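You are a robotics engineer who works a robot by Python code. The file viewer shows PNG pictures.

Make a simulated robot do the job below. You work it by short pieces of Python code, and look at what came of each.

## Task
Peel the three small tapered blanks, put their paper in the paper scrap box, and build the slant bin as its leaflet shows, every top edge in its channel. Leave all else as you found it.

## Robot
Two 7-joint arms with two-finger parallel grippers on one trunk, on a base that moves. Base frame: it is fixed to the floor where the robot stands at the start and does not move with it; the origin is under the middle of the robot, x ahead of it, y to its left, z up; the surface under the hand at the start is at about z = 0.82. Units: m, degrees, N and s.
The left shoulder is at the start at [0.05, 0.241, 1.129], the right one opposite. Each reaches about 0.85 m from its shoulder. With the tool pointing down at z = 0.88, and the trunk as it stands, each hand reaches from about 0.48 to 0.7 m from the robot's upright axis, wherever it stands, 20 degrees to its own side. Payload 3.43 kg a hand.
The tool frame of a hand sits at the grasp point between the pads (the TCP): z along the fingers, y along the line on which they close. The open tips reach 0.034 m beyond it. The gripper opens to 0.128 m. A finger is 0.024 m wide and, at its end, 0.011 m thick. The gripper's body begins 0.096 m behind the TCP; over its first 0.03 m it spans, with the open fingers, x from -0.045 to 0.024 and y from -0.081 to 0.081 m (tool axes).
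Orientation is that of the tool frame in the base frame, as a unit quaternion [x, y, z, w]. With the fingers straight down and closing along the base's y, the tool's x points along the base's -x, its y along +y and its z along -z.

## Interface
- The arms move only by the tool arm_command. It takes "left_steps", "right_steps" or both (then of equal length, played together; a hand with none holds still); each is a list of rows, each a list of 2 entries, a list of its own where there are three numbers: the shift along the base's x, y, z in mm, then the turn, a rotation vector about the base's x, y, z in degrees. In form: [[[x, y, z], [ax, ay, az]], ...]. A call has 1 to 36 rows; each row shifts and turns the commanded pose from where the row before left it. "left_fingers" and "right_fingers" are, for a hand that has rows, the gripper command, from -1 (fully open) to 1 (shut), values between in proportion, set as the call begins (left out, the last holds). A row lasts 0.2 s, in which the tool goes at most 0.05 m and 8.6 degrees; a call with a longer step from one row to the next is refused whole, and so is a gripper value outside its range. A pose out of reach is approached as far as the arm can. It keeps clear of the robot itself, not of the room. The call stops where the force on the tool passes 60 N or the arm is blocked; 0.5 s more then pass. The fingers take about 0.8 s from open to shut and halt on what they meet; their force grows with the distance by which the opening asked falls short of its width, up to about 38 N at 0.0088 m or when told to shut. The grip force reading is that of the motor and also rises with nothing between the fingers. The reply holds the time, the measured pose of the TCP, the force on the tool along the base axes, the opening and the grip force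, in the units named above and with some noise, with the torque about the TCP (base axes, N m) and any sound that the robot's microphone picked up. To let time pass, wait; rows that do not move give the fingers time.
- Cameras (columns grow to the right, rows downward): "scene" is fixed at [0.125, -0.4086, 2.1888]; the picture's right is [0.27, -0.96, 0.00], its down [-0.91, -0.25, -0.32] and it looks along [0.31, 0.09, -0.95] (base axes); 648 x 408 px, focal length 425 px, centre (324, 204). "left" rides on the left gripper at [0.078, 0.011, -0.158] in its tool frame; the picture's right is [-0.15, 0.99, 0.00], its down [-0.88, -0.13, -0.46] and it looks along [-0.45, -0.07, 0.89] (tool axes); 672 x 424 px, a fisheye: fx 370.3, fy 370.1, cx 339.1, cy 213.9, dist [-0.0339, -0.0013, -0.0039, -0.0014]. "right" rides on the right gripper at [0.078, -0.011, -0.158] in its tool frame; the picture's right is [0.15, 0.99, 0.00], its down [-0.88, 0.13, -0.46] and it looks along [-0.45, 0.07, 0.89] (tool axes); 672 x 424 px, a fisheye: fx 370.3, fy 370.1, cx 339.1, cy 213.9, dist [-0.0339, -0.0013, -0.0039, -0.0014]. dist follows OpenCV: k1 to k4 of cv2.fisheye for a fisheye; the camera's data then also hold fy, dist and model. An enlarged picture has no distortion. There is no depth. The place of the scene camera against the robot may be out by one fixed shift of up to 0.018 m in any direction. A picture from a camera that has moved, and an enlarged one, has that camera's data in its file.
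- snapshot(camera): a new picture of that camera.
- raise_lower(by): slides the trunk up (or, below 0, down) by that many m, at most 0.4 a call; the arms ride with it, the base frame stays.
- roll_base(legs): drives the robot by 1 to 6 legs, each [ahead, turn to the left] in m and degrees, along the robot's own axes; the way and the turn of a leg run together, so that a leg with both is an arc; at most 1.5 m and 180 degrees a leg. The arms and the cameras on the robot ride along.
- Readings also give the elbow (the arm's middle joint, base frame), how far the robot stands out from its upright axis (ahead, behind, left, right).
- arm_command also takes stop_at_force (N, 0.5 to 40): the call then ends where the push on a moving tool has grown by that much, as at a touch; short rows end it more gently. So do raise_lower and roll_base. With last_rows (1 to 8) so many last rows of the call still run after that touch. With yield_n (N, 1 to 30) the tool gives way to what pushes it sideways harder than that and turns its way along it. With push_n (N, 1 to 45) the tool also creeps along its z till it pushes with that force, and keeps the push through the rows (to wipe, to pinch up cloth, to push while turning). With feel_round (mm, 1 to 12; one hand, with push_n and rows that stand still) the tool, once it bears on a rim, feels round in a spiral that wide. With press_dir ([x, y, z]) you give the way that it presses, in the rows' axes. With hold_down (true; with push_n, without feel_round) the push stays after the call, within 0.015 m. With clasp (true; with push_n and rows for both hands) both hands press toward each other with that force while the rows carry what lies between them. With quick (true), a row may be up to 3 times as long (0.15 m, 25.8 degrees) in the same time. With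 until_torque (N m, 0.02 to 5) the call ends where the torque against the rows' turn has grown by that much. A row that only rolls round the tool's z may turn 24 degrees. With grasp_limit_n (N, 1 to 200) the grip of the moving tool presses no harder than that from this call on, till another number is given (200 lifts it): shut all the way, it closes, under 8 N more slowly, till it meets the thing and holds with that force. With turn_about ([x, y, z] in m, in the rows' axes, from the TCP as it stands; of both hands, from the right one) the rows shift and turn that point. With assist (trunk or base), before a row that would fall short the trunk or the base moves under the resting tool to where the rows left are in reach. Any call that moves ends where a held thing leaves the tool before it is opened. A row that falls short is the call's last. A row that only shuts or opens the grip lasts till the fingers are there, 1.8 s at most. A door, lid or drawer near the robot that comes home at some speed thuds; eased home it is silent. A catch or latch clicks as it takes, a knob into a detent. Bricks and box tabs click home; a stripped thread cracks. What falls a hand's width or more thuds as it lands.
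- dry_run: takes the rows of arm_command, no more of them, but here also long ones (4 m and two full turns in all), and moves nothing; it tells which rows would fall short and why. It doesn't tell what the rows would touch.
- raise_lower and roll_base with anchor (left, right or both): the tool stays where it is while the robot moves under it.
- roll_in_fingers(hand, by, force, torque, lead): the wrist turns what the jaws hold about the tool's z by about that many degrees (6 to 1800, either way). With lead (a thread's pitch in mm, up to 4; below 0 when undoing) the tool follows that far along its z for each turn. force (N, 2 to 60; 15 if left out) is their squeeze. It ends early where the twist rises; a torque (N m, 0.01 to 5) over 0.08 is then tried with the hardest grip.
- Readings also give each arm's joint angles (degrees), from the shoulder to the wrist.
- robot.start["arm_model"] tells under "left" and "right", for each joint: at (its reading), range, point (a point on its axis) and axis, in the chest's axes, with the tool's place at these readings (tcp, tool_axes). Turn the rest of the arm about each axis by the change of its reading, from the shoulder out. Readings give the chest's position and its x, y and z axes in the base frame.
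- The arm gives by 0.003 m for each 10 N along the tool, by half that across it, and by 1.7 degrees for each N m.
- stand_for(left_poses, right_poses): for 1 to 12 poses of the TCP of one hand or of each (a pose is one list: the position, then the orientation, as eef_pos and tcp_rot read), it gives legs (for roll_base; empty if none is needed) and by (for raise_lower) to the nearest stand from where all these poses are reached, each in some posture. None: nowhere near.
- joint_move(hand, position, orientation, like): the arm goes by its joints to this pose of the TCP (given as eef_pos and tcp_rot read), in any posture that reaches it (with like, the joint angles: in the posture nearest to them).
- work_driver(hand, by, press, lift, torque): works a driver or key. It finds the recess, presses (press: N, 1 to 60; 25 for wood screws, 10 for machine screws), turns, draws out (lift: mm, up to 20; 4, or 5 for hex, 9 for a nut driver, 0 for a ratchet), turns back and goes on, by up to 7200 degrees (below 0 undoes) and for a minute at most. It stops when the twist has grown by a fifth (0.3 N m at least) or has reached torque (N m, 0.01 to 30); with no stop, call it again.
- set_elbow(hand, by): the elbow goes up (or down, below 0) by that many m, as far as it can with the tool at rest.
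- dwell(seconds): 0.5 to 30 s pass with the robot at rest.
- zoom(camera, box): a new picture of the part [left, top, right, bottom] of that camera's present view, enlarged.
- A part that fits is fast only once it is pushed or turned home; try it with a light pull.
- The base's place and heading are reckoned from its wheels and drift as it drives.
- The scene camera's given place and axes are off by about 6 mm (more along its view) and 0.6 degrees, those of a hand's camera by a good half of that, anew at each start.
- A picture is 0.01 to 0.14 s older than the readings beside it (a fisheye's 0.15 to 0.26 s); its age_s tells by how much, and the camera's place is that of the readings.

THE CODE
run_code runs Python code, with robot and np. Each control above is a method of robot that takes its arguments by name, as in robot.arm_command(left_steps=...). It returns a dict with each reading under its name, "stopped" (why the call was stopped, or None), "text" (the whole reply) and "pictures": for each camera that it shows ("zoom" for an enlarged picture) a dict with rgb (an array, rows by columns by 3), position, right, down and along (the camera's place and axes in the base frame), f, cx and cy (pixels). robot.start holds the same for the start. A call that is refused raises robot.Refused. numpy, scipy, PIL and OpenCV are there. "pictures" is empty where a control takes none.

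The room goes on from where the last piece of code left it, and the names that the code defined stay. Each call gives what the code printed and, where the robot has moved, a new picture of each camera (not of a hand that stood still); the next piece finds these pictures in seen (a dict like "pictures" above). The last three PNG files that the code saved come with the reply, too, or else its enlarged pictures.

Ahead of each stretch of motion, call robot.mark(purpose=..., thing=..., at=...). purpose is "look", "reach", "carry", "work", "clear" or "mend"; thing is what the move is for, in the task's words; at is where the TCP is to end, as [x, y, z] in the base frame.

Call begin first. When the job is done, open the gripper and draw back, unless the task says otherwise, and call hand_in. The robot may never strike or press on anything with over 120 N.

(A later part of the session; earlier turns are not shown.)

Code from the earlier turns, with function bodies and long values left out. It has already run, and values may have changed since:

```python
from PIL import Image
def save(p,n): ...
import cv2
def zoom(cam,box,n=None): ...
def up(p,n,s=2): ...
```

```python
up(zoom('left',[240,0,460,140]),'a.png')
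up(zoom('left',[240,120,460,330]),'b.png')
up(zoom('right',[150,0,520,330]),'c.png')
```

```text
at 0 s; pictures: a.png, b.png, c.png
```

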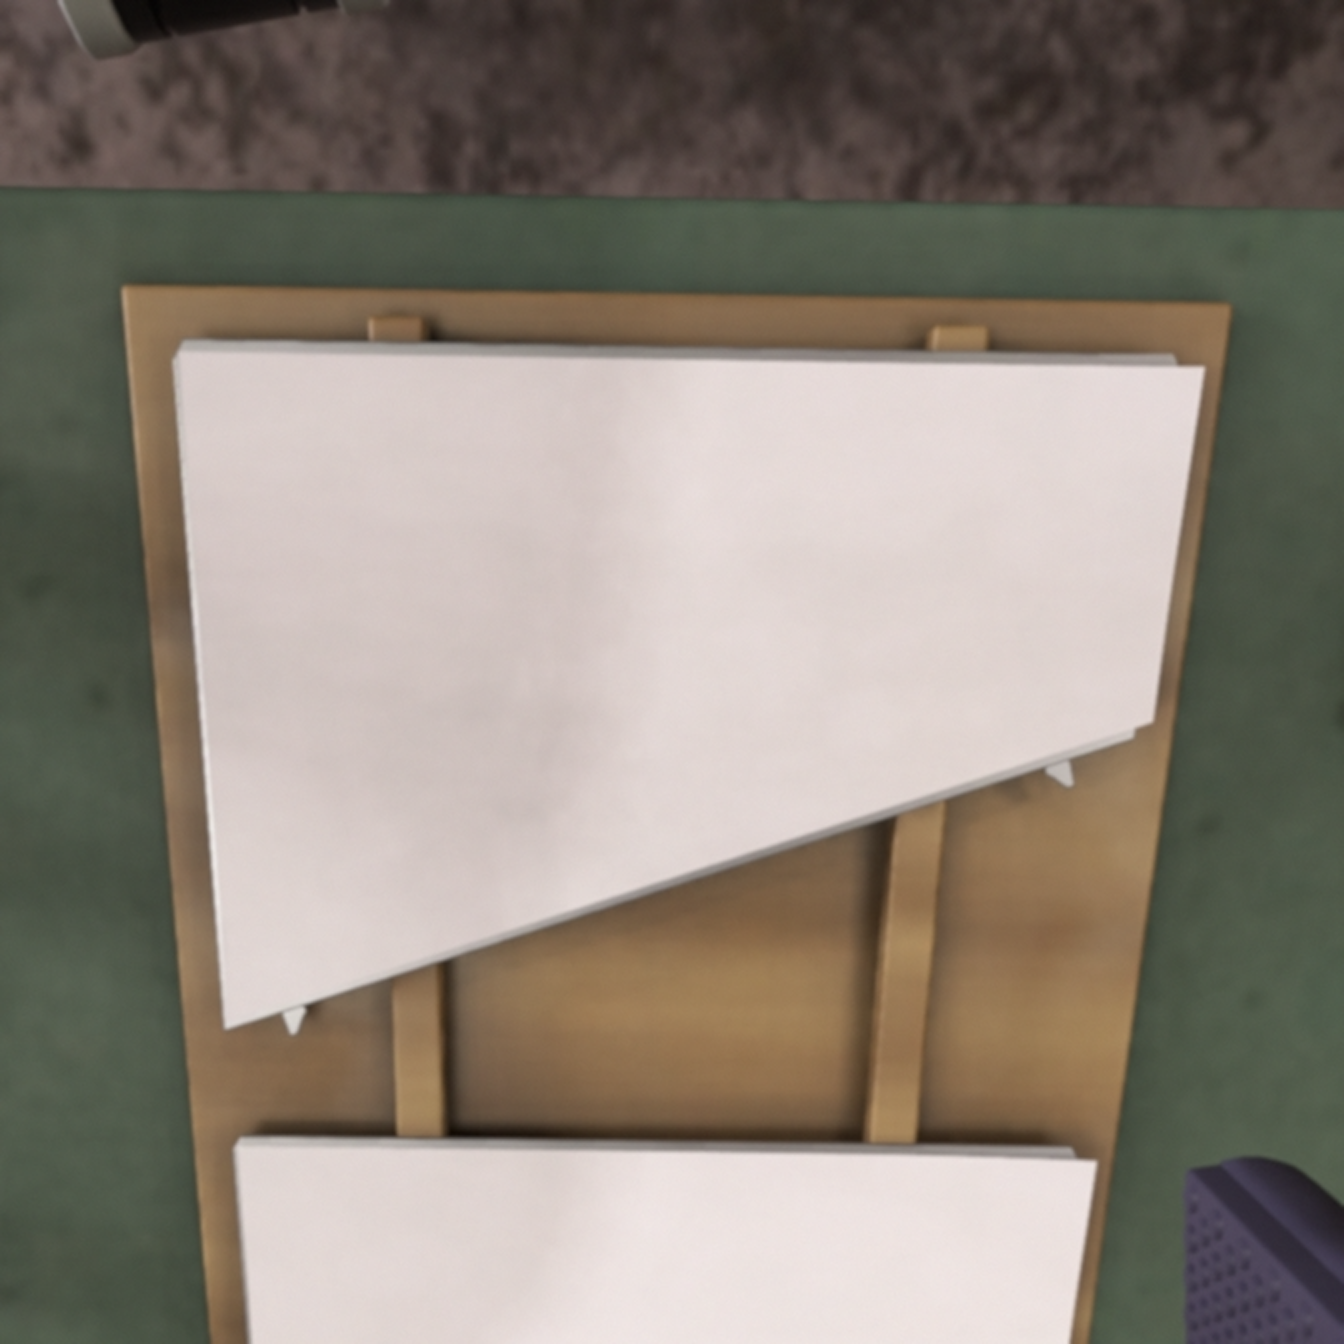

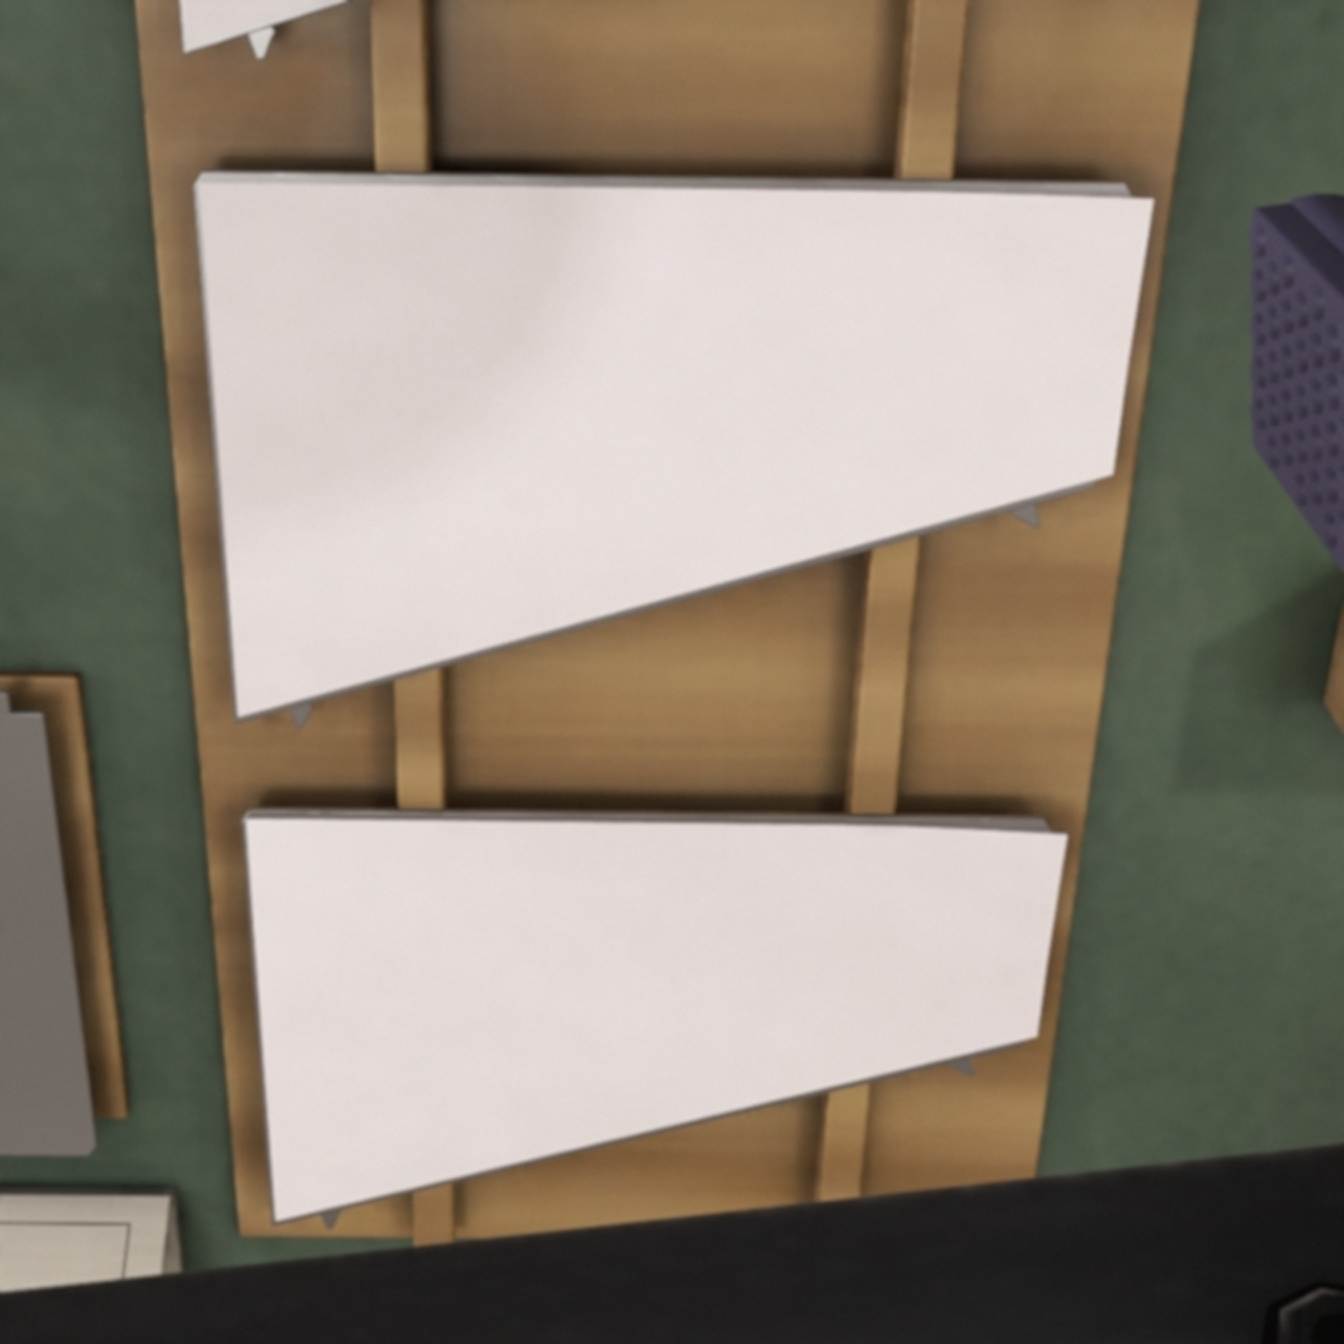

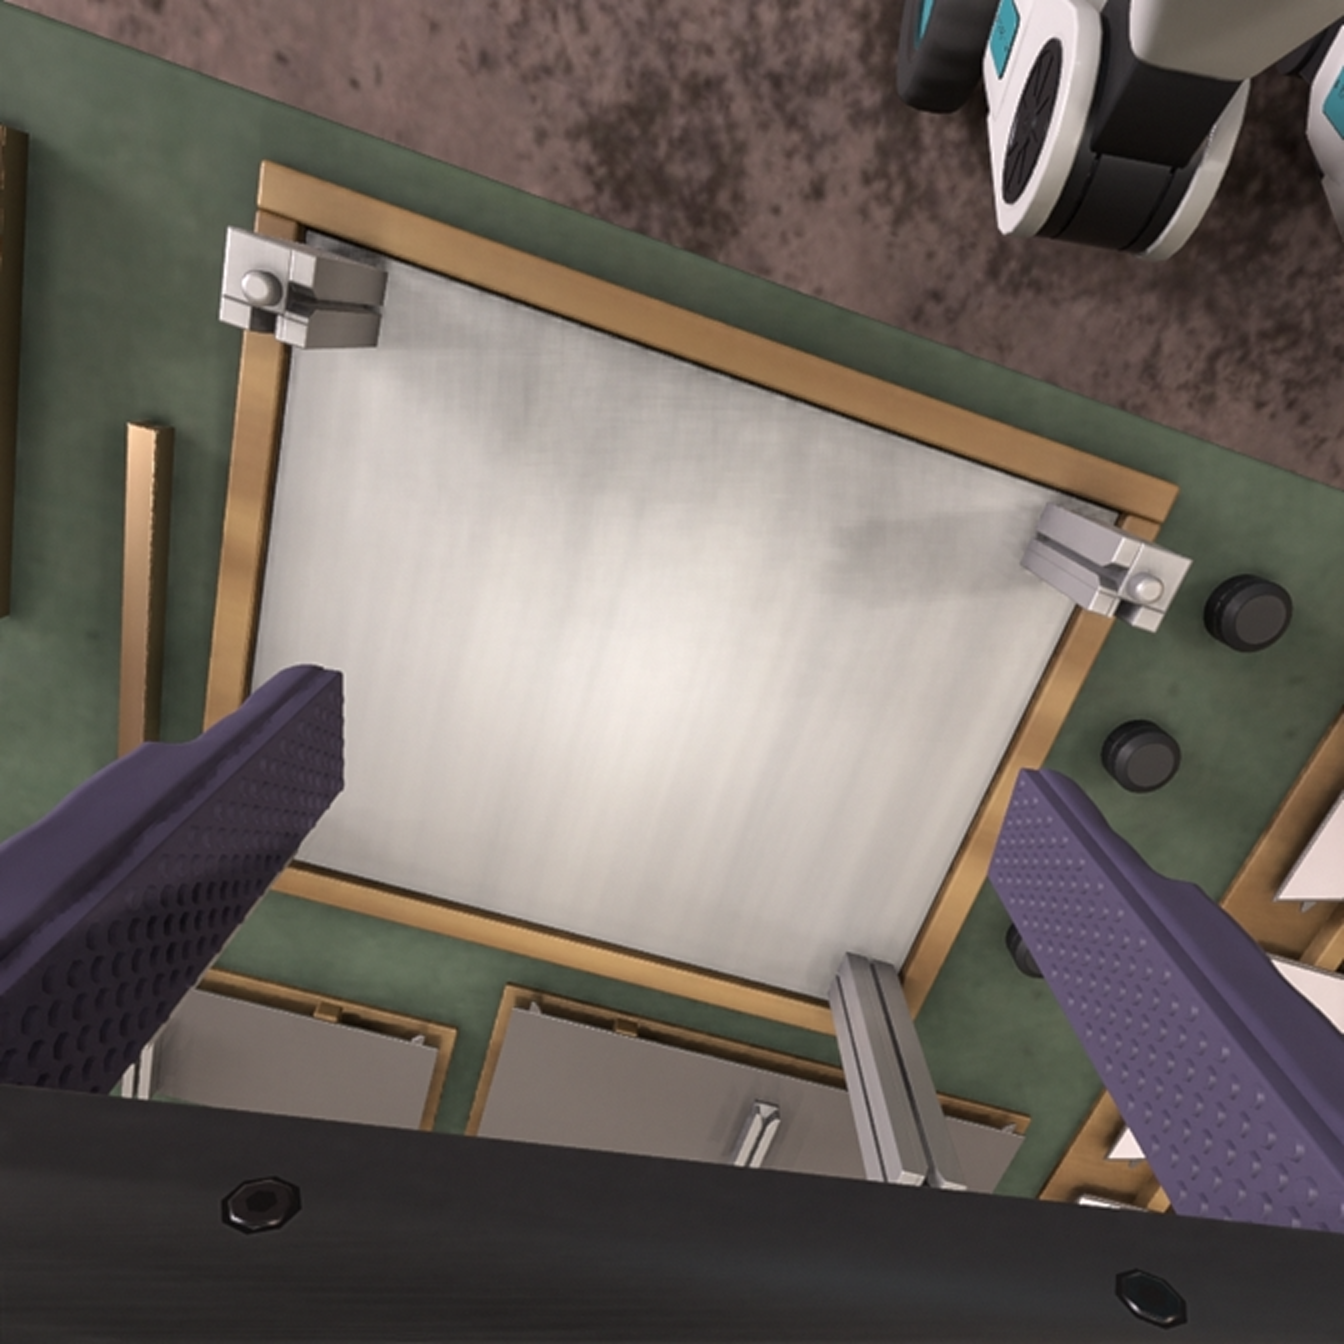

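```python
from scipy.spatial.transform import Rotation as Rot
np.set_printoptions(precision=4,suppress=True,linewidth=160)
def ray(p,u,v):
    if p.get('dist') is not None and p.get('model','')!='' and 'fy' in p:
        K=np.array([[p['f'],0,p['cx']],[0,p['fy'],p['cy']],[0,0,1.]])
        x,y=cv2.fisheye.undistortPoints(np.array([[[u,v]]],float),K,np.array(p['dist'],float))[0,0]
    else:
        x=(u-p['cx'])/p['f']; y=(v-p['cy'])/p['f']
    d=p['along']+x*p['right']+y*p['down']
    return np.array(p['position']),d/np.linalg.norm(d)
def onz(p,u,v,z):
    o,d=ray(p,u,v); return o+d*(z-o[2])/d[2]
def proj(p,X):
    X=np.atleast_2d(X)-p['position']
    c=np.stack([X@p['right'],X@p['down'],X@p['along']],1)
    if 'dist' in p and p.get('dist') is not None:
        K=np.array([[p['f'],0,p['cx']],[0,p['fy'],p['cy']],[0,0,1.]])
        uv=cv2.fisheye.distortPoints((c[:,:2]/c[:,2:]).reshape(-1,1,2),K,np.array(p['dist'],float)).reshape(-1,2)
    else:
        uv=c[:,:2]/c[:,2:]*p['f']+[p['cx'],p['cy']]
    return uv
def tri(obs):
    A=np.zeros((3,3));b=np.zeros(3);rs=[]
    for p,u,v in obs:
        o,d=ray(p,u,v);M=np.eye(3)-np.outer(d,d);A+=M;b+=M@o;rs.append((o,M))
    X=np.linalg.solve(A,b)
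    return X,[round(float(np.linalg.norm(M@(X-o)))*1000,1) for o,M in rs]
for c,p in robot.start['pictures'].items(): print(c,{k:v for k,v in p.items() if k!='rgb'})
L1=zoom('left',[390,0,460,90]); S1=zoom('scene',[192,212,222,242]); L2=zoom('left',[385,130,455,200])
up(L1,'a.png',1.5);up(S1,'b.png',1.5);up(L2,'c.png',1.5)
for p in (L1,S1,L2): print({k:v for k,v in p.items() if k!='rgb'},p['rgb'].shape)
```

```text
scene {'position': array([ 0.125 , -0.4086,  2.1888]), 'right': array([ 0.2671, -0.9637,  0.    ]), 'down': array([-0.9122, -0.2529, -0.3223]), 'along': array([ 0.3106,  0.0861, -0.9466]), 'f': 425.0, 'cx': 324.0, 'cy': 204.0, 'age_s': 0.045}
right {'position': array([ 0.2717, -0.3805,  1.2018]), 'right': array([-0.1458,  0.9893, -0.0009]), 'down': array([0.8804, 0.1302, 0.4561]), 'along': array([ 0.4514,  0.0657, -0.89  ]), 'f': 370.3, 'cx': 339.1, 'cy': 213.9, 'fy': 370.1, 'dist': array([-0.0339, -0.0013, -0.0039, -0.0014]), 'model': 'fisheye', 'age_s': 0.205}
left {'position': array([ 0.3602, -0.0313,  1.2329]), 'right': array([0.146 , 0.9893, 0.0002]), 'down': array([ 0.8807, -0.1301,  0.4553]), 'along': array([ 0.4505, -0.0662, -0.8903]), 'f': 370.3, 'cx': 339.1, 'cy': 213.9, 'fy': 370.1, 'dist': array([-0.0339, -0.0013, -0.0039, -0.0014]), 'model': 'fisheye', 'age_s': 0.198}
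{'position': array([ 0.3602, -0.0313,  1.2329]), 'right': array([0.146 , 0.9893, 0.0002]), 'down': array([ 0.8807, -0.1301,  0.4553]), 'along': array([ 0.4505, -0.0662, -0.8903]), 'f': 1950.9, 'cx': -188.9, 'cy': 1358.7, 'age_s': 0.198} (672, 672, 3)
{'position': array([ 0.125 , -0.4086,  2.1888]), 'right': array([ 0.2671, -0.9637,  0.    ]), 'down': array([-0.9122, -0.2529, -0.3223]), 'along': array([ 0.3106,  0.0861, -0.9466]), 'f': 5780.0, 'cx': 1915.2, 'cy': -108.8, 'age_s': 0.045} (408, 648, 3)
{'position': array([ 0.3602, -0.0313,  1.2329]), 'right': array([0.146 , 0.9893, 0.0002]), 'down': array([ 0.8807, -0.1301,  0.4553]), 'along': array([ 0.4505, -0.0662, -0.8903]), 'f': 2506.8, 'cx': -235.9, 'cy': 684.2, 'age_s': 0.198} (672, 672, 3)
at 0 s; pictures: a.png, b.png, c.png
```

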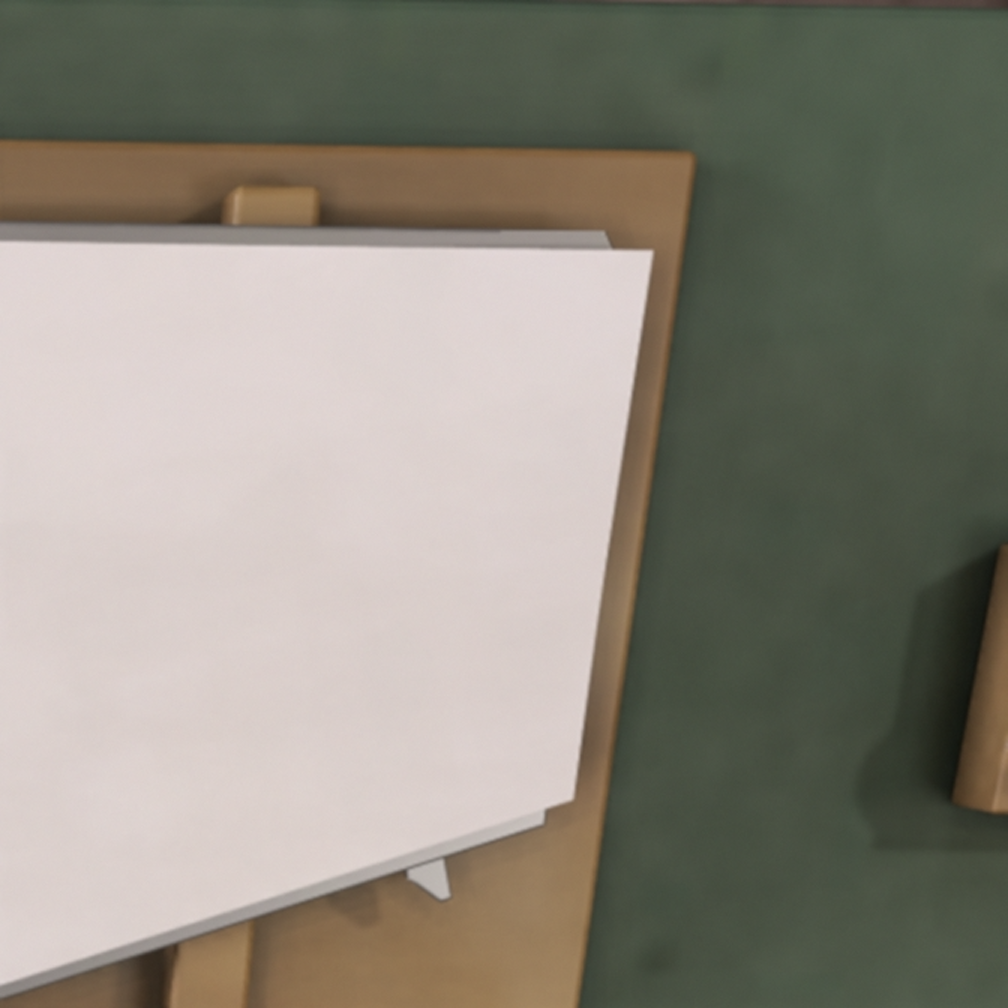

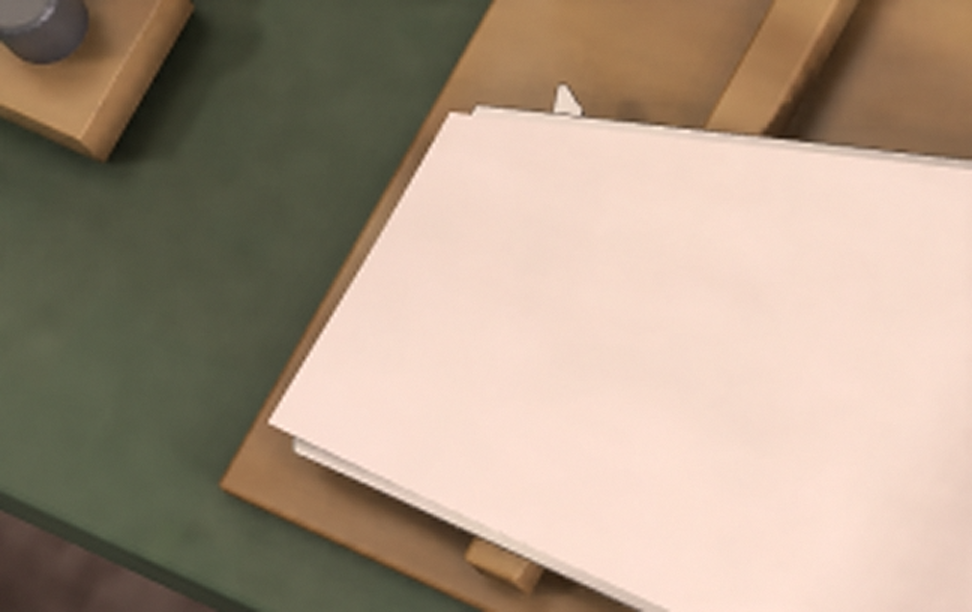

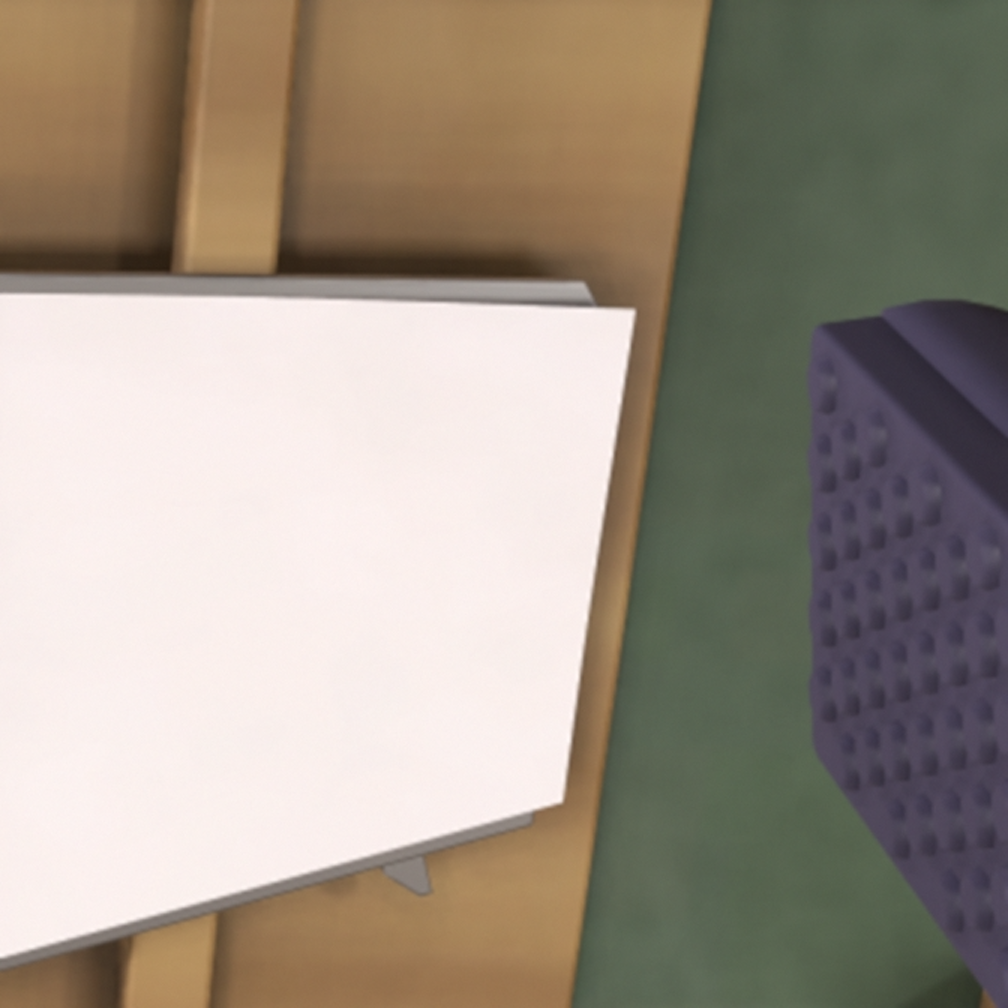

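```python
P0={c:robot.snapshot(camera=c)['pictures'][c] for c in ('scene','left','right')}
def show(p,n,s=1.5,marks=None):
    im=cv2.resize(p['rgb'],None,fx=s,fy=s,interpolation=cv2.INTER_CUBIC)
    if marks is not None:
        for uv in proj(p,np.array(marks)):
            x,y=((uv+0.5)*s-0.5)
            if abs(x)<5000 and abs(y)<5000: cv2.drawMarker(im,(int(round(x)),int(round(y))),(0,255,0),cv2.MARKER_CROSS,9,1)
    Image.fromarray(im).save(n)
def px(u,v,s=1.5): return ((u+0.5)/s-0.5,(v+0.5)/s-0.5)
# blank 1 narrow end
for nm,a,b in [('paper near',(653,251),(269,423)),('paper far',(574,799),(450,113)),('blank near',(604,231),(298,453)),('blank far',(544,822),(477,106)),('pip',(447,898),(564,84)),('tray',(694,154),(222,485)),('rail',(318,188),(467,566))]:
    print(nm,tri([(L1,*px(*a)),(S1,*px(*b))]))
ZL=zoom('left',[0,0,280,280]);show(ZL,'a.png')
ZR=zoom('right',[430,60,672,280]);show(ZR,'b.png')
ZS=zoom('scene',[245,195,345,285]);show(ZS,'c.png')
```

```text
paper near (array([0.3481, 0.0614, 0.9127]), [2.4, 2.4])
paper far (array([0.3915, 0.0399, 0.9546]), [0.6, 0.6])
blank near (array([0.3457, 0.0578, 0.9074]), [2.0, 2.0])
blank far (array([0.3936, 0.0374, 0.9528]), [1.1, 1.1])
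pip (array([0.4013, 0.0302, 0.9427]), [2.4, 2.4])
tray (array([0.3399, 0.0706, 0.8957]), [2.8, 2.8])
rail (array([0.3378, 0.0324, 0.8945]), [0.8, 0.8])
at 0 s; pictures: a.png, b.png, c.png
```

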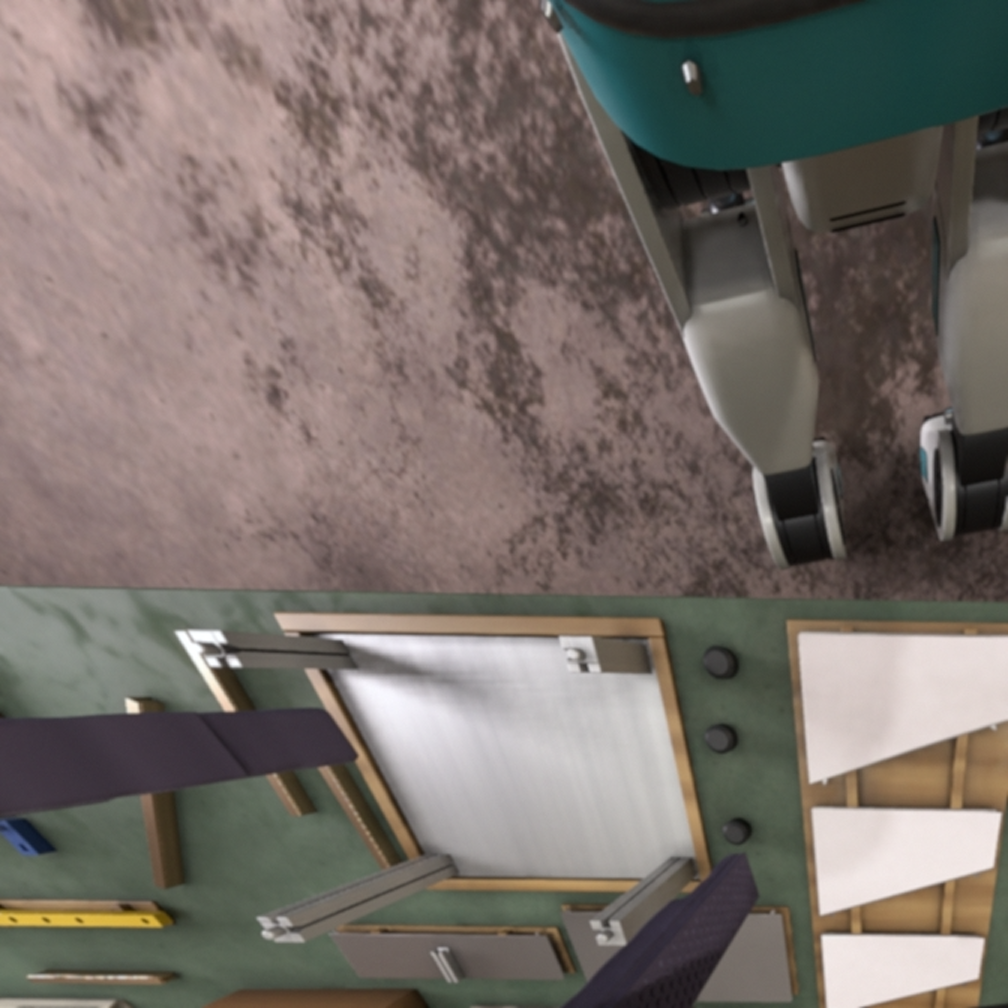

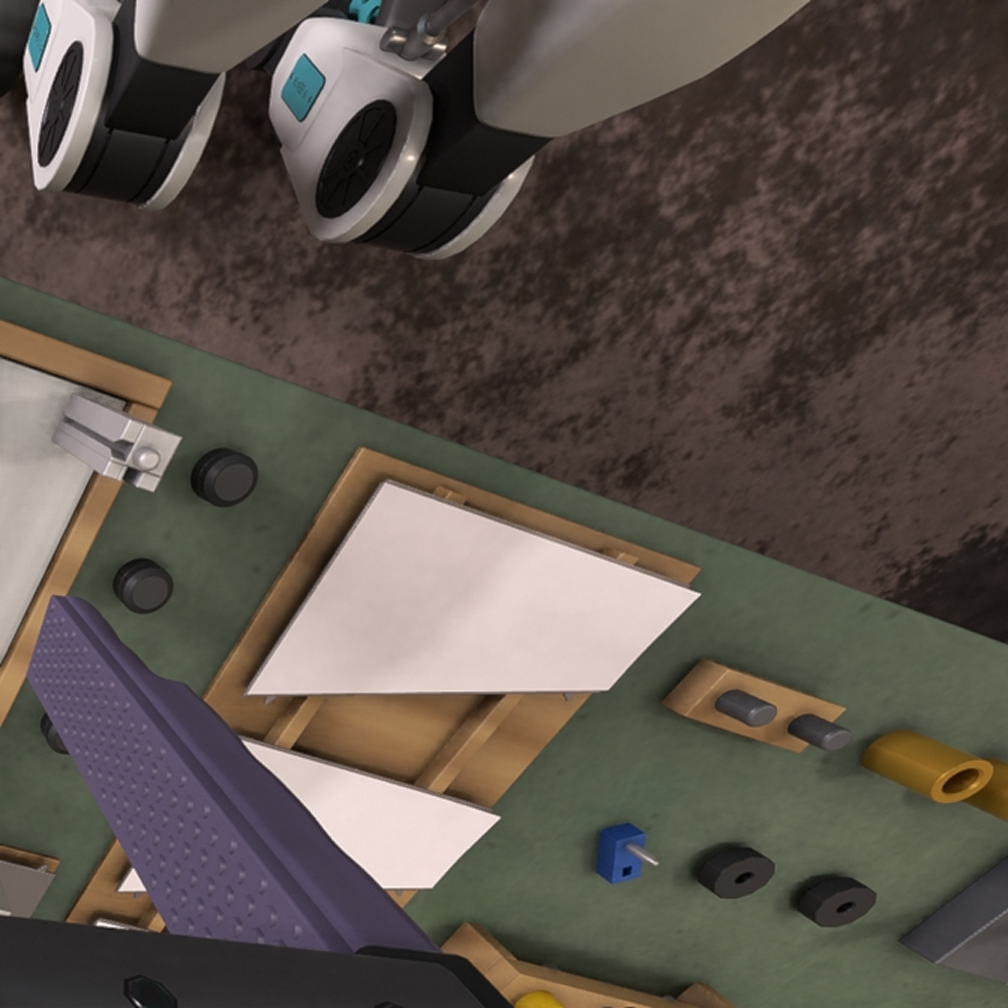

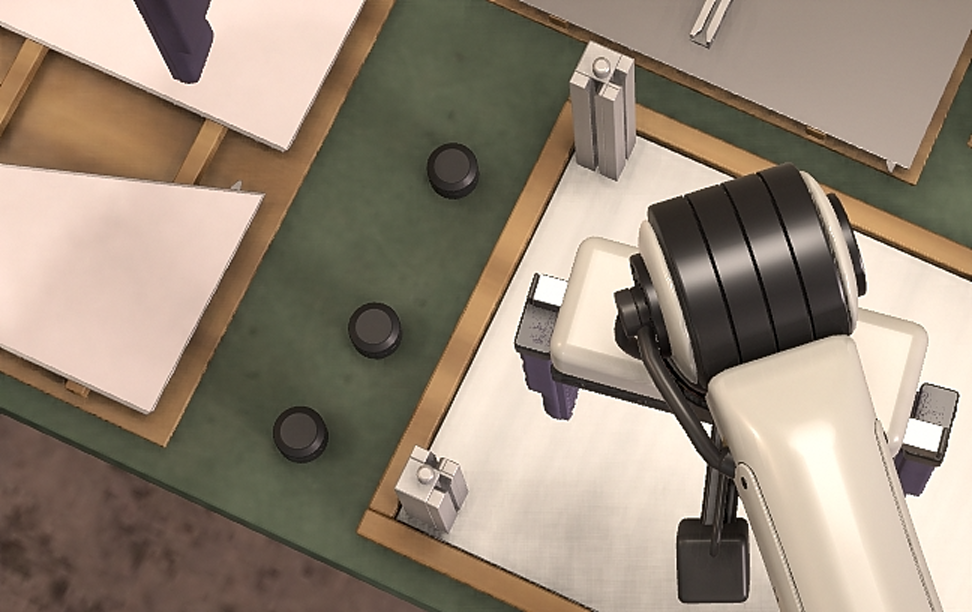

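```python
from scipy.optimize import least_squares
_zoom=zoom
def zoom(cam,box,n=None):
    p=robot.zoom(camera=cam,box=box)['pictures']['zoom']; p['cam']=cam
    if n: save(p,n)
    return p
for p,c in ((L1,'left'),(L2,'left'),(S1,'scene'),(ZL,'left'),(ZR,'right'),(ZS,'scene')): p['cam']=c
for c in P0: P0[c]['cam']=c
CAL={c:np.zeros(6) for c in ('scene','left','right')}
def cor(p,cal=None):
    k=(cal or CAL)[p['cam']]
    R=np.stack([p['right'],p['down'],p['along']],1)
    U,_,Vt=np.linalg.svd(R);R=U@Vt
    q=dict(p);q['position']=p['position']+R@k[:3]
    R2=R@Rot.from_rotvec(k[3:]).as_matrix()
    q['right'],q['down'],q['along']=R2.T
    return q
OBS=[]
def add(p,s,d):
    for k,(u,v) in d.items(): OBS.append((k,{kk:vv for kk,vv in p.items() if kk!='rgb'},*px(u,v,s)))
A=zoom('left',[240,0,460,140]);B=zoom('right',[150,0,520,330]);C=zoom('scene',[192,195,282,262]);D=zoom('scene',[360,190,455,255]);E=zoom('left',[240,120,460,330]);F=zoom('scene',[215,125,310,195]);G=zoom('scene',[285,160,380,225])
add(A,2,dict(trayNR=(123,287),trayNL=(1231,305),b1fw=(225,1028),p1nn=(1204,367),p1fn=(1153,721),pip1w=(293,1033),pip1n=(1072,786),p2nn=(1097,1162),r1=(395,318),r2=(960,327)))
add(ZR,1.5,dict(trayNR=(360,448),trayNL=(699,568),b1fw=(246,694),p1nn=(701,594),p1fn=(608,689),pip1w=(268,702),pip1n=(567,699),p2nn=(501,817),p2fn=(432,887),sFL=(148,459),frNL=(171,382),cap1=(232,479),cap2=(148,588),r1=(454,489),r2=(630,555)))
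add(ZL,1.5,dict(sFL=(572,656),frNL=(662,619),frNR=(275,614),cap1=(718,662),cap2=(718,738),cap3=(735,832),sFR=(205,649),sBR=(268,925),sBL=(602,929)))
add(B,2,dict(sFR=(259,288),sFL=(1146,588),frNR=(262,161),frNL=(1178,485),cap1=(1259,616),cap2=(1147,759),w1TR=(515,1006),w2TL=(438,1048),w1TL=(1025,1137),w1tray=(507,985)))
add(C,2,dict(trayNL=(126,496),trayNR=(781,800),b1fw=(960,347),p1nn=(153,459),p1fn=(261,275),pip1n=(329,258),pip1w=(914,324),cap2=(1155,586),cap1=(1022,771)))
add(ZS,1.5,dict(sFL=(425,474),sBL=(601,67),frNL=(358,532),cap3=(454,167)))
add(D,2,dict(sBR=(405,601),w2TL=(154,315)))
add(G,2,dict(w1TL=(146,401),w1TR=(960,751),w1tray=(972,780)))
add(E,2,dict(p2nn=(1154,199),p2fn=(1113,474),w1TL=(45,713),p3nn=(1067,834),p3fn=(1037,1037),b3fw=(273,1222),b2fw=(236,719)))
add(F,2,dict(p3nn=(358,406),p3fn=(450,251),b3fw=(1081,315),b2fw=(872,718)))
def BA(extra=None,verbose=True):
    global CAL,PT
    names=sorted({o[0] for o in OBS}); names=[n for n in names if sum(o[0]==n for o in OBS)>1]
    obs=[o for o in OBS if o[0] in names]
    X0=np.array([tri([(cor(p),u,v) for k,p,u,v in obs if k==n])[0] for n in names])
    cams=['scene','left','right']
    sig={'scene':np.array([.012,.012,.015,.007,.007,.007]),'left':np.array([.002,.002,.003,.004,.004,.004]),'right':np.array([.002,.002,.003,.004,.004,.004])}
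    pre=[]
    for k,p,u,v in obs:
        R=np.stack([p['right'],p['down'],p['along']],1);U,_,Vt=np.linalg.svd(R);R=U@Vt
        o,d=ray(p,u,v); pre.append((names.index(k),cams.index(p['cam']),o,R,R.T@d))
    ii=np.array([a[0] for a in pre]);ci=np.array([a[1] for a in pre]);O=np.array([a[2] for a in pre]);RR=np.array([a[3] for a in pre]);DD=np.array([a[4] for a in pre])
    def res(x,raw=False):
        K=x[:18].reshape(3,6);X=x[18:].reshape(-1,3)
        o=O+np.einsum('nij,nj->ni',RR,K[ci,:3]); d=np.einsum('nij,nj->ni',RR,Rot.from_rotvec(K[ci,3:]).apply(DD))
        w=X[ii]-o; e=w-d*np.sum(w*d,1)[:,None]
        if raw: return e
        r=[(e/0.0005).ravel()]+[K[i]/sig[c] for i,c in enumerate(cams)]
        if extra: r.append(extra(dict(zip(names,X)),dict(zip(cams,K))))
        return np.concatenate(r)
    s=least_squares(res,np.r_[np.concatenate([CAL[c] for c in cams]),X0.ravel()],loss='soft_l1',f_scale=2,x_scale=1e-3)
    CAL={c:s.x[6*i:6*i+6] for i,c in enumerate(cams)};PT=dict(zip(names,s.x[18:].reshape(-1,3)))
    e=np.linalg.norm(res(s.x,True),axis=1)*1000
    if verbose:
        for c in cams: print(c,CAL[c][:3]*1000,np.degrees(CAL[c][3:]))
        for j,n in enumerate(names): print(n,PT[n],e[ii==j].round(1))
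def ex(X,K):
    same=[('trayNR','trayNL'),('frNL','frNR'),('sFL','sFR'),('sBL','sBR'),('cap1','cap2'),('cap2','cap3'),('b1fw','b2fw'),('b2fw','b3fw'),('w1TL','w1TR'),('w1TR','w2TL'),('pip1w','pip1n')]
    return np.array([(X[a][2]-X[b][2])/0.0003 for a,b in same])
BA(ex)
```

```text
scene [ 2.5146 33.4104  5.2908] [0.6554 0.0461 0.2938]
left [-0.246  -0.4669  1.0986] [ 0.1469  0.1697 -0.0671]
right [ 0.3076  1.0972 -1.0754] [0.0026 0.4734 0.2696]
b1fw [ 0.4326 -0.1183  0.8429] [0.6 0.5 0.3]
b2fw [ 0.5729 -0.1404  0.8429] [0.2 0.2]
b3fw [ 0.7128 -0.1627  0.8429] [0.2 0.2]
cap1 [ 0.3264 -0.1695  0.8426] [0.2 0.2 0.4 0.5]
cap2 [ 0.383  -0.1891  0.8425] [0.2 0.1 0.4 0.6]
cap3 [ 0.4689 -0.2017  0.8425] [0.3 0.3]
frNL [ 0.2899 -0.2081  0.8337] [0.6 0.7 0.4 0.5]
frNR [ 0.2426 -0.5101  0.8338] [0.9 0.6]
p1fn [0.4022 0.0694 0.8433] [0.1 0.  0.1]
p1nn [0.3457 0.0777 0.8471] [0.2 0.2 0.1]
p2fn [0.5429 0.0474 0.8423] [0.1 0.1]
p2nn [0.486  0.0562 0.8456] [0.1 0.1 0.1]
p3fn [0.6833 0.0251 0.8432] [0.3 0.3]
p3nn [0.627  0.0343 0.8448] [0.4 0.4]
pip1n [0.4117 0.0538 0.8419] [0.2 0.5 0.2]
pip1w [ 0.4357 -0.1045  0.842 ] [0.7 0.6 0.2]
r1 [ 0.3168 -0.0609  0.8373] [0.4 0.4]
r2 [0.3334 0.037  0.8417] [0.2 0.2]
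sBL [ 0.4951 -0.2714  0.9649] [1.3 1.2]
sBR [ 0.4552 -0.5151  0.965 ] [0.9 0.9]
sFL [ 0.3136 -0.2419  0.9082] [0.4 1.3 0.2 2.4]
sFR [ 0.2752 -0.485   0.9081] [0.5 0.3]
trayNL [0.3366 0.087  0.8315] [0.5 0.3 0.6]
trayNR [ 0.3051 -0.1088  0.8314] [0.4 0.6 0.4]
w1TL [ 0.5652 -0.181   0.842 ] [0.4 1.  0.9]
w1TR [ 0.5261 -0.4143  0.8421] [0.1 0.1]
w1tray [ 0.5217 -0.4191  0.8338] [0.1 0.1]
w2TL [ 0.5516 -0.4449  0.8422] [0.6 0.5]
at 0 s; pictures: 033_zoom.png, 034_zoom.png, 035_zoom.png
```

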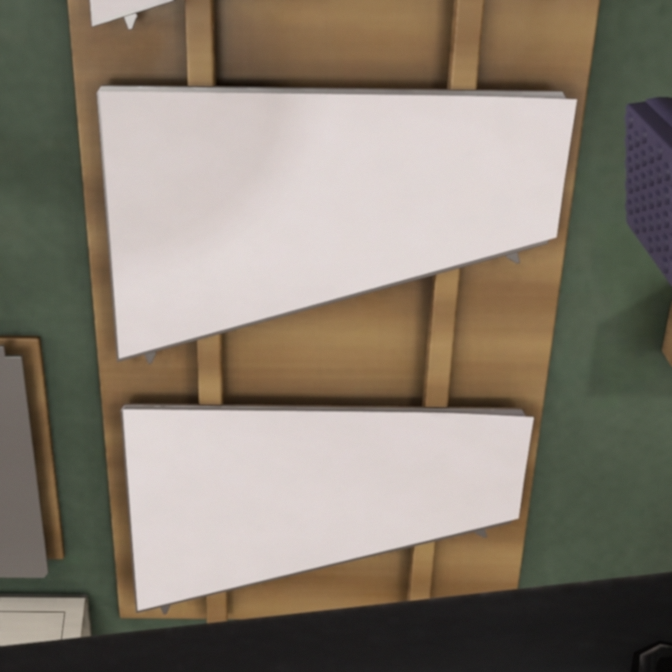

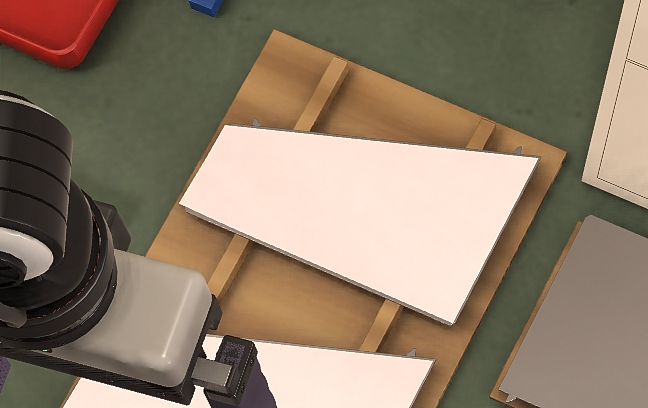

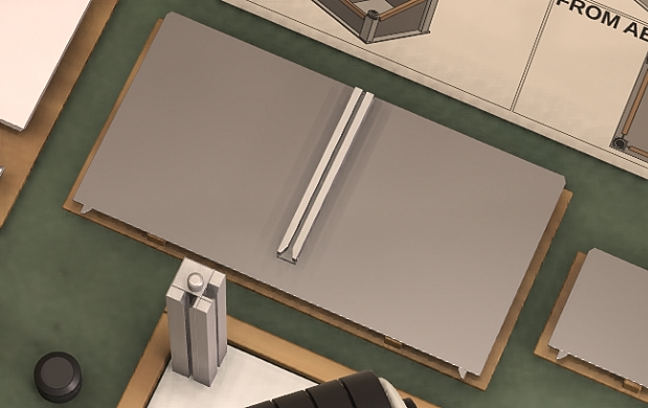

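```python
TH=np.radians(-9.05)
U=np.array([np.cos(TH),np.sin(TH),0]);V=np.array([-np.sin(TH),np.cos(TH),0]);Z=np.array([0,0,1.])
RB=np.stack([U,V,Z],1)
def W(u,v=None,z=None):
    return RB@(np.array(u,float) if v is None else np.array([u,v,z],float))
def Bn(X): return RB.T@np.asarray(X,float)
def ortho(p,z,ur,vr,res=0.0003,n=None,grid=0.02):
    # picture: up = +u, left = +v
    us=np.arange(ur[1],ur[0],-res);vs=np.arange(vr[1],vr[0],-res)
    VV,UU=np.meshgrid(vs,us)
    X=UU[...,None]*U+VV[...,None]*V+z*Z
    uv=proj(cor(p),X.reshape(-1,3)).reshape(*UU.shape,2).astype(np.float32)
    im=cv2.remap(p['rgb'],uv[...,0],uv[...,1],cv2.INTER_CUBIC)
    for u in np.arange(np.ceil(ur[0]/grid)*grid,ur[1],grid):
        y=int(round((ur[1]-u)/res));cv2.line(im,(0,y),(8,y),(0,255,255),1);cv2.putText(im,'%d'%round(u*1000),(10,y+4),0,0.35,(0,255,255),1)
    for v in np.arange(np.ceil(vr[0]/grid)*grid,vr[1],grid):
        x=int(round((vr[1]-v)/res));cv2.line(im,(x,0),(x,8),(0,255,255),1);cv2.putText(im,'%d'%round(v*1000),(x-12,20),0,0.35,(0,255,255),1)
    if n: Image.fromarray(im).save(n)
    return im
for k in sorted(PT): print(k,(Bn(PT[k])*1000).round(1))
def bz(p,u,v,z,s=2): return (Bn(onz(cor(p),*px(u,v,s),z))*1000).round(1)
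print('blank1',[bz(A,*a,0.842) for a in [(182,341),(175,356),(225,1028),(1172,355),(1134,737),(293,1033),(1072,786),(285,1013),(306,1007),(1046,768),(1068,761)]])
print('rails',[bz(A,*a,0.840) for a in [(370,318),(421,318),(932,327),(987,327)]])
print('wall1',[bz(G,*a,0.842) for a in [(146,401),(960,751),(345,24),(330,34),(1127,352),(1131,368),(168,428),(925,757)]],[bz(G,*a,0.850) for a in [(711,175),(748,188),(556,503),(593,519)]])
print('wall2',[bz(D,*a,0.842) for a in [(154,315),(1001,675),(248,119),(234,128),(1071,469),(1075,485),(176,343),(969,684)]],[bz(D,*a,0.850) for a in [(639,283),(678,297),(582,423),(621,438)]])
Sfull=zoom('scene',[180,90,560,340])
ortho(Sfull,0.83,(0.27,0.95),(-0.95,0.25),0.001,'a.png',0.05)
```

```text
b1fw [445.8 -48.8 842.9]
b2fw [587.9 -48.6 842.9]
b3fw [729.5 -48.5 842.9]
cap1 [ 349.  -116.1  842.6]
cap2 [ 408.  -126.5  842.5]
cap3 [ 494.8 -125.5  842.5]
frNL [ 319.1 -159.9  833.7]
frNR [ 319.8 -465.5  833.8]
p1fn [386.3 131.8 843.3]
p1nn [329.2 131.1 847.1]
p2fn [528.7 132.2 842.3]
p2nn [471.1 131.9 845.6]
p3fn [670.8 132.2 843.2]
p3nn [613.8 132.5 844.8]
pip1n [398.1 117.9 841.9]
pip1w [446.7 -34.7 842. ]
r1 [322.5 -10.3 837.3]
r2 [323.4  89.  841.7]
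sBL [ 531.7 -190.1  964.9]
sBR [ 530.5 -437.1  965. ]
sFL [ 347.7 -189.6  908.2]
sFR [ 348.  -435.6  908.1]
trayNL [318.7 138.9 831.5]
trayNR [318.5 -59.5 831.4]
w1TL [586.7 -89.9 842. ]
w1TR [ 584.7 -326.4  842.1]
w1tray [ 581.2 -331.9  833.8]
w2TL [ 614.7 -352.6  842.2]
blank1 [array([327.2, -47.3, 842. ]), array([329.5, -48.8, 842. ]), array([446.6, -48.9, 842. ]), array([326.9, 126.7, 842. ]), array([389.2, 128.8, 842. ]), array([447.4, -35.1, 842. ]), array([398.1, 118.1, 842. ]), array([443.4, -36.5, 842. ]), array([442.1, -32.1, 842. ]), array([394.9, 112.7, 842. ]), array([393.6, 116.8, 842. ])]
rails [array([323.2, -14.4, 840. ]), array([323. ,  -5.5, 840. ]), array([323.1,  84.3, 840. ]), array([323.,  94., 840.])]
wall1 [array([585.6, -90.2, 842. ]), array([ 584.6, -326.5,  842. ]), array([707.9, -92. , 842. ]), array([703.5, -89.5, 842. ]), array([ 706.3, -324. ,  842. ]), array([ 702.5, -326.7,  842. ]), array([581.1, -98.9, 842. ]), array([ 579.3, -318.8,  842. ])] [array([ 704.5, -202.7,  850. ]), array([ 705.1, -213.3,  850. ]), array([ 601.5, -203.2,  850. ]), array([ 601.4, -213.9,  850. ])]
wall2 [array([ 614.2, -352.5,  842. ]), array([ 613.5, -587. ,  842. ]), array([ 675.1, -354.5,  842. ]), array([ 671.2, -352.1,  842. ]), array([ 673. , -585.4,  842. ]), array([ 669.3, -587.7,  842. ]), array([ 609.4, -360.7,  842. ]), array([ 607.9, -580.3,  842. ])] [array([ 671.6, -464.9,  850. ]), array([ 672.2, -475.5,  850. ]), array([ 629.7, -464.9,  850. ]), array([ 630.1, -475.5,  850. ])]
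at 0 s; pictures: a.png
```

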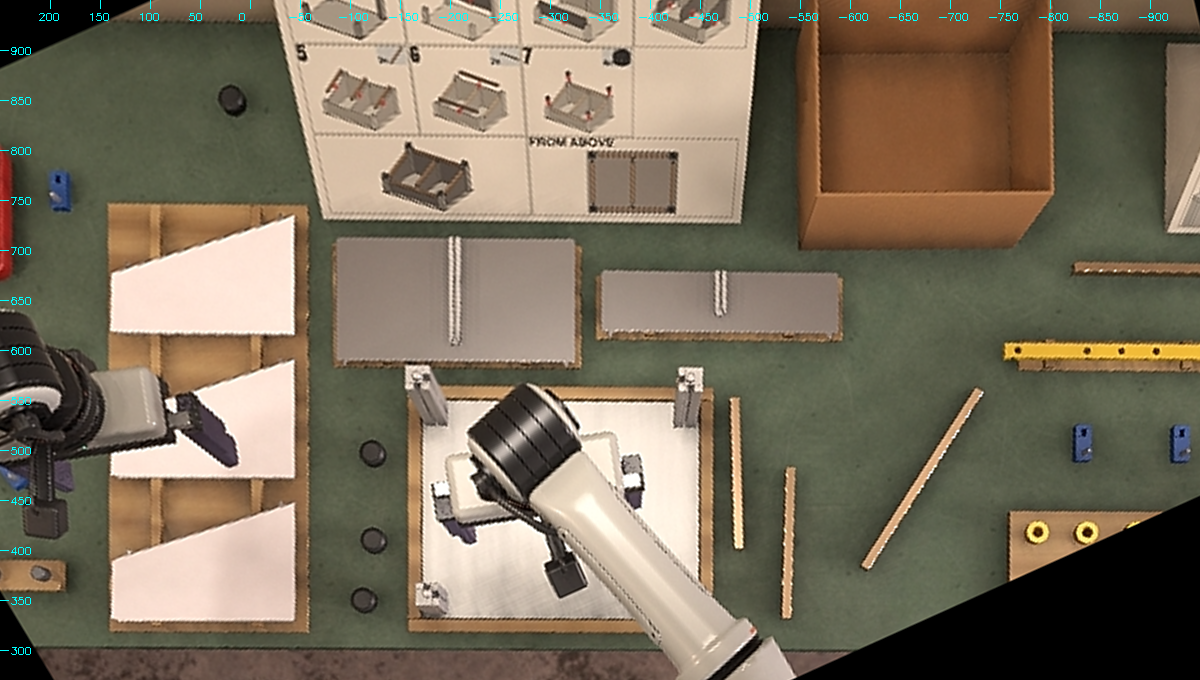

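```python
def tile(ps,n,s=1.0,cols=None):
    ims=[cv2.resize(p['rgb'] if isinstance(p,dict) else p,None,fx=s,fy=s,interpolation=cv2.INTER_CUBIC) for p in ps]
    cols=cols or len(ims); h=max(i.shape[0] for i in ims);w=max(i.shape[1] for i in ims)
    out=np.zeros((h*((len(ims)+cols-1)//cols),w*cols,3),np.uint8)
    for k,i in enumerate(ims): out[(k//cols)*h:(k//cols)*h+i.shape[0],(k%cols)*w:(k%cols)*w+i.shape[1]]=i
    Image.fromarray(out).save(n)
Q1=zoom('right',[190,8,246,60]);Q2=zoom('right',[446,85,504,140])
tile([Q1,Q2],'a.png')
q=[zoom('scene',b) for b in ([144,103,166,119],[408,308,428,322],[505,248,527,262],[392,310,396+0,312])[:3]]+[zoom('scene',[375,283,400,298])]
tile(q,'b.png',cols=2)
S=P0['scene']
for nm,(u,v),z in [('farL a',(104.5,91),.835),('farL b',(155,112.5),.835),('farR a',(512,254.5),.835),('farR b',(557.5,274.5),.835),('cap4',(297,119.5),.842),('leaf bl',(307,157),.826),('leaf br',(419,203),.826),('box fl',(434,216),.826),('box fr',(496,241),.826)]:
    print(nm,bz(S,u,v,z,1))
for z in (0.93,0.95,0.97): print('box top',z,[bz(S,u,v,z,1) for u,v in [(444,204.5),(512.5,232),(528.5,176.5),(463,152)]])
for z in (1.0,1.05,1.1): print('leaf top',z,[bz(S,u,v,z,1) for u,v in [(325.5,79),(456,130)]])
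```

```text
farL a [662.8 716.2 835. ]
farL b [661.2 498.  835. ]
farR a [ 682.8 -822.9  835. ]
farR b [ 679.3 -971.4  835. ]
cap4 [842.1  15.2 842. ]
leaf bl [729.5 -76.1 826. ]
leaf br [ 729.3 -491.9  826. ]
box fl [ 706.6 -553.1  826. ]
box fr [ 708.4 -765.8  826. ]
box top 0.93 [array([ 712.7, -557. ,  930. ]), array([ 713.9, -775. ,  930. ]), array([ 912.2, -770.8,  930. ]), array([ 909.3, -554.5,  930. ])]
box top 0.95 [array([ 703.8, -554.5,  950. ]), array([ 705. , -768.9,  950. ]), array([ 900.1, -764.9,  950. ]), array([ 897.3, -552. ,  950. ])]
box top 0.97 [array([ 694.9, -551.9,  970. ]), array([ 696.1, -762.8,  970. ]), array([ 888. , -758.9,  970. ]), array([ 885.3, -549.5,  970. ])]
leaf top 1.0 [array([ 935.8,  -54. , 1000. ]), array([ 931. , -502.2, 1000. ])]
leaf top 1.05 [array([ 902.8,  -68.7, 1050. ]), array([ 898.2, -497.8, 1050. ])]
leaf top 1.1 [array([ 869.8,  -83.3, 1100. ]), array([ 865.4, -493.4, 1100. ])]
at 0 s; pictures: a.png, b.png
```

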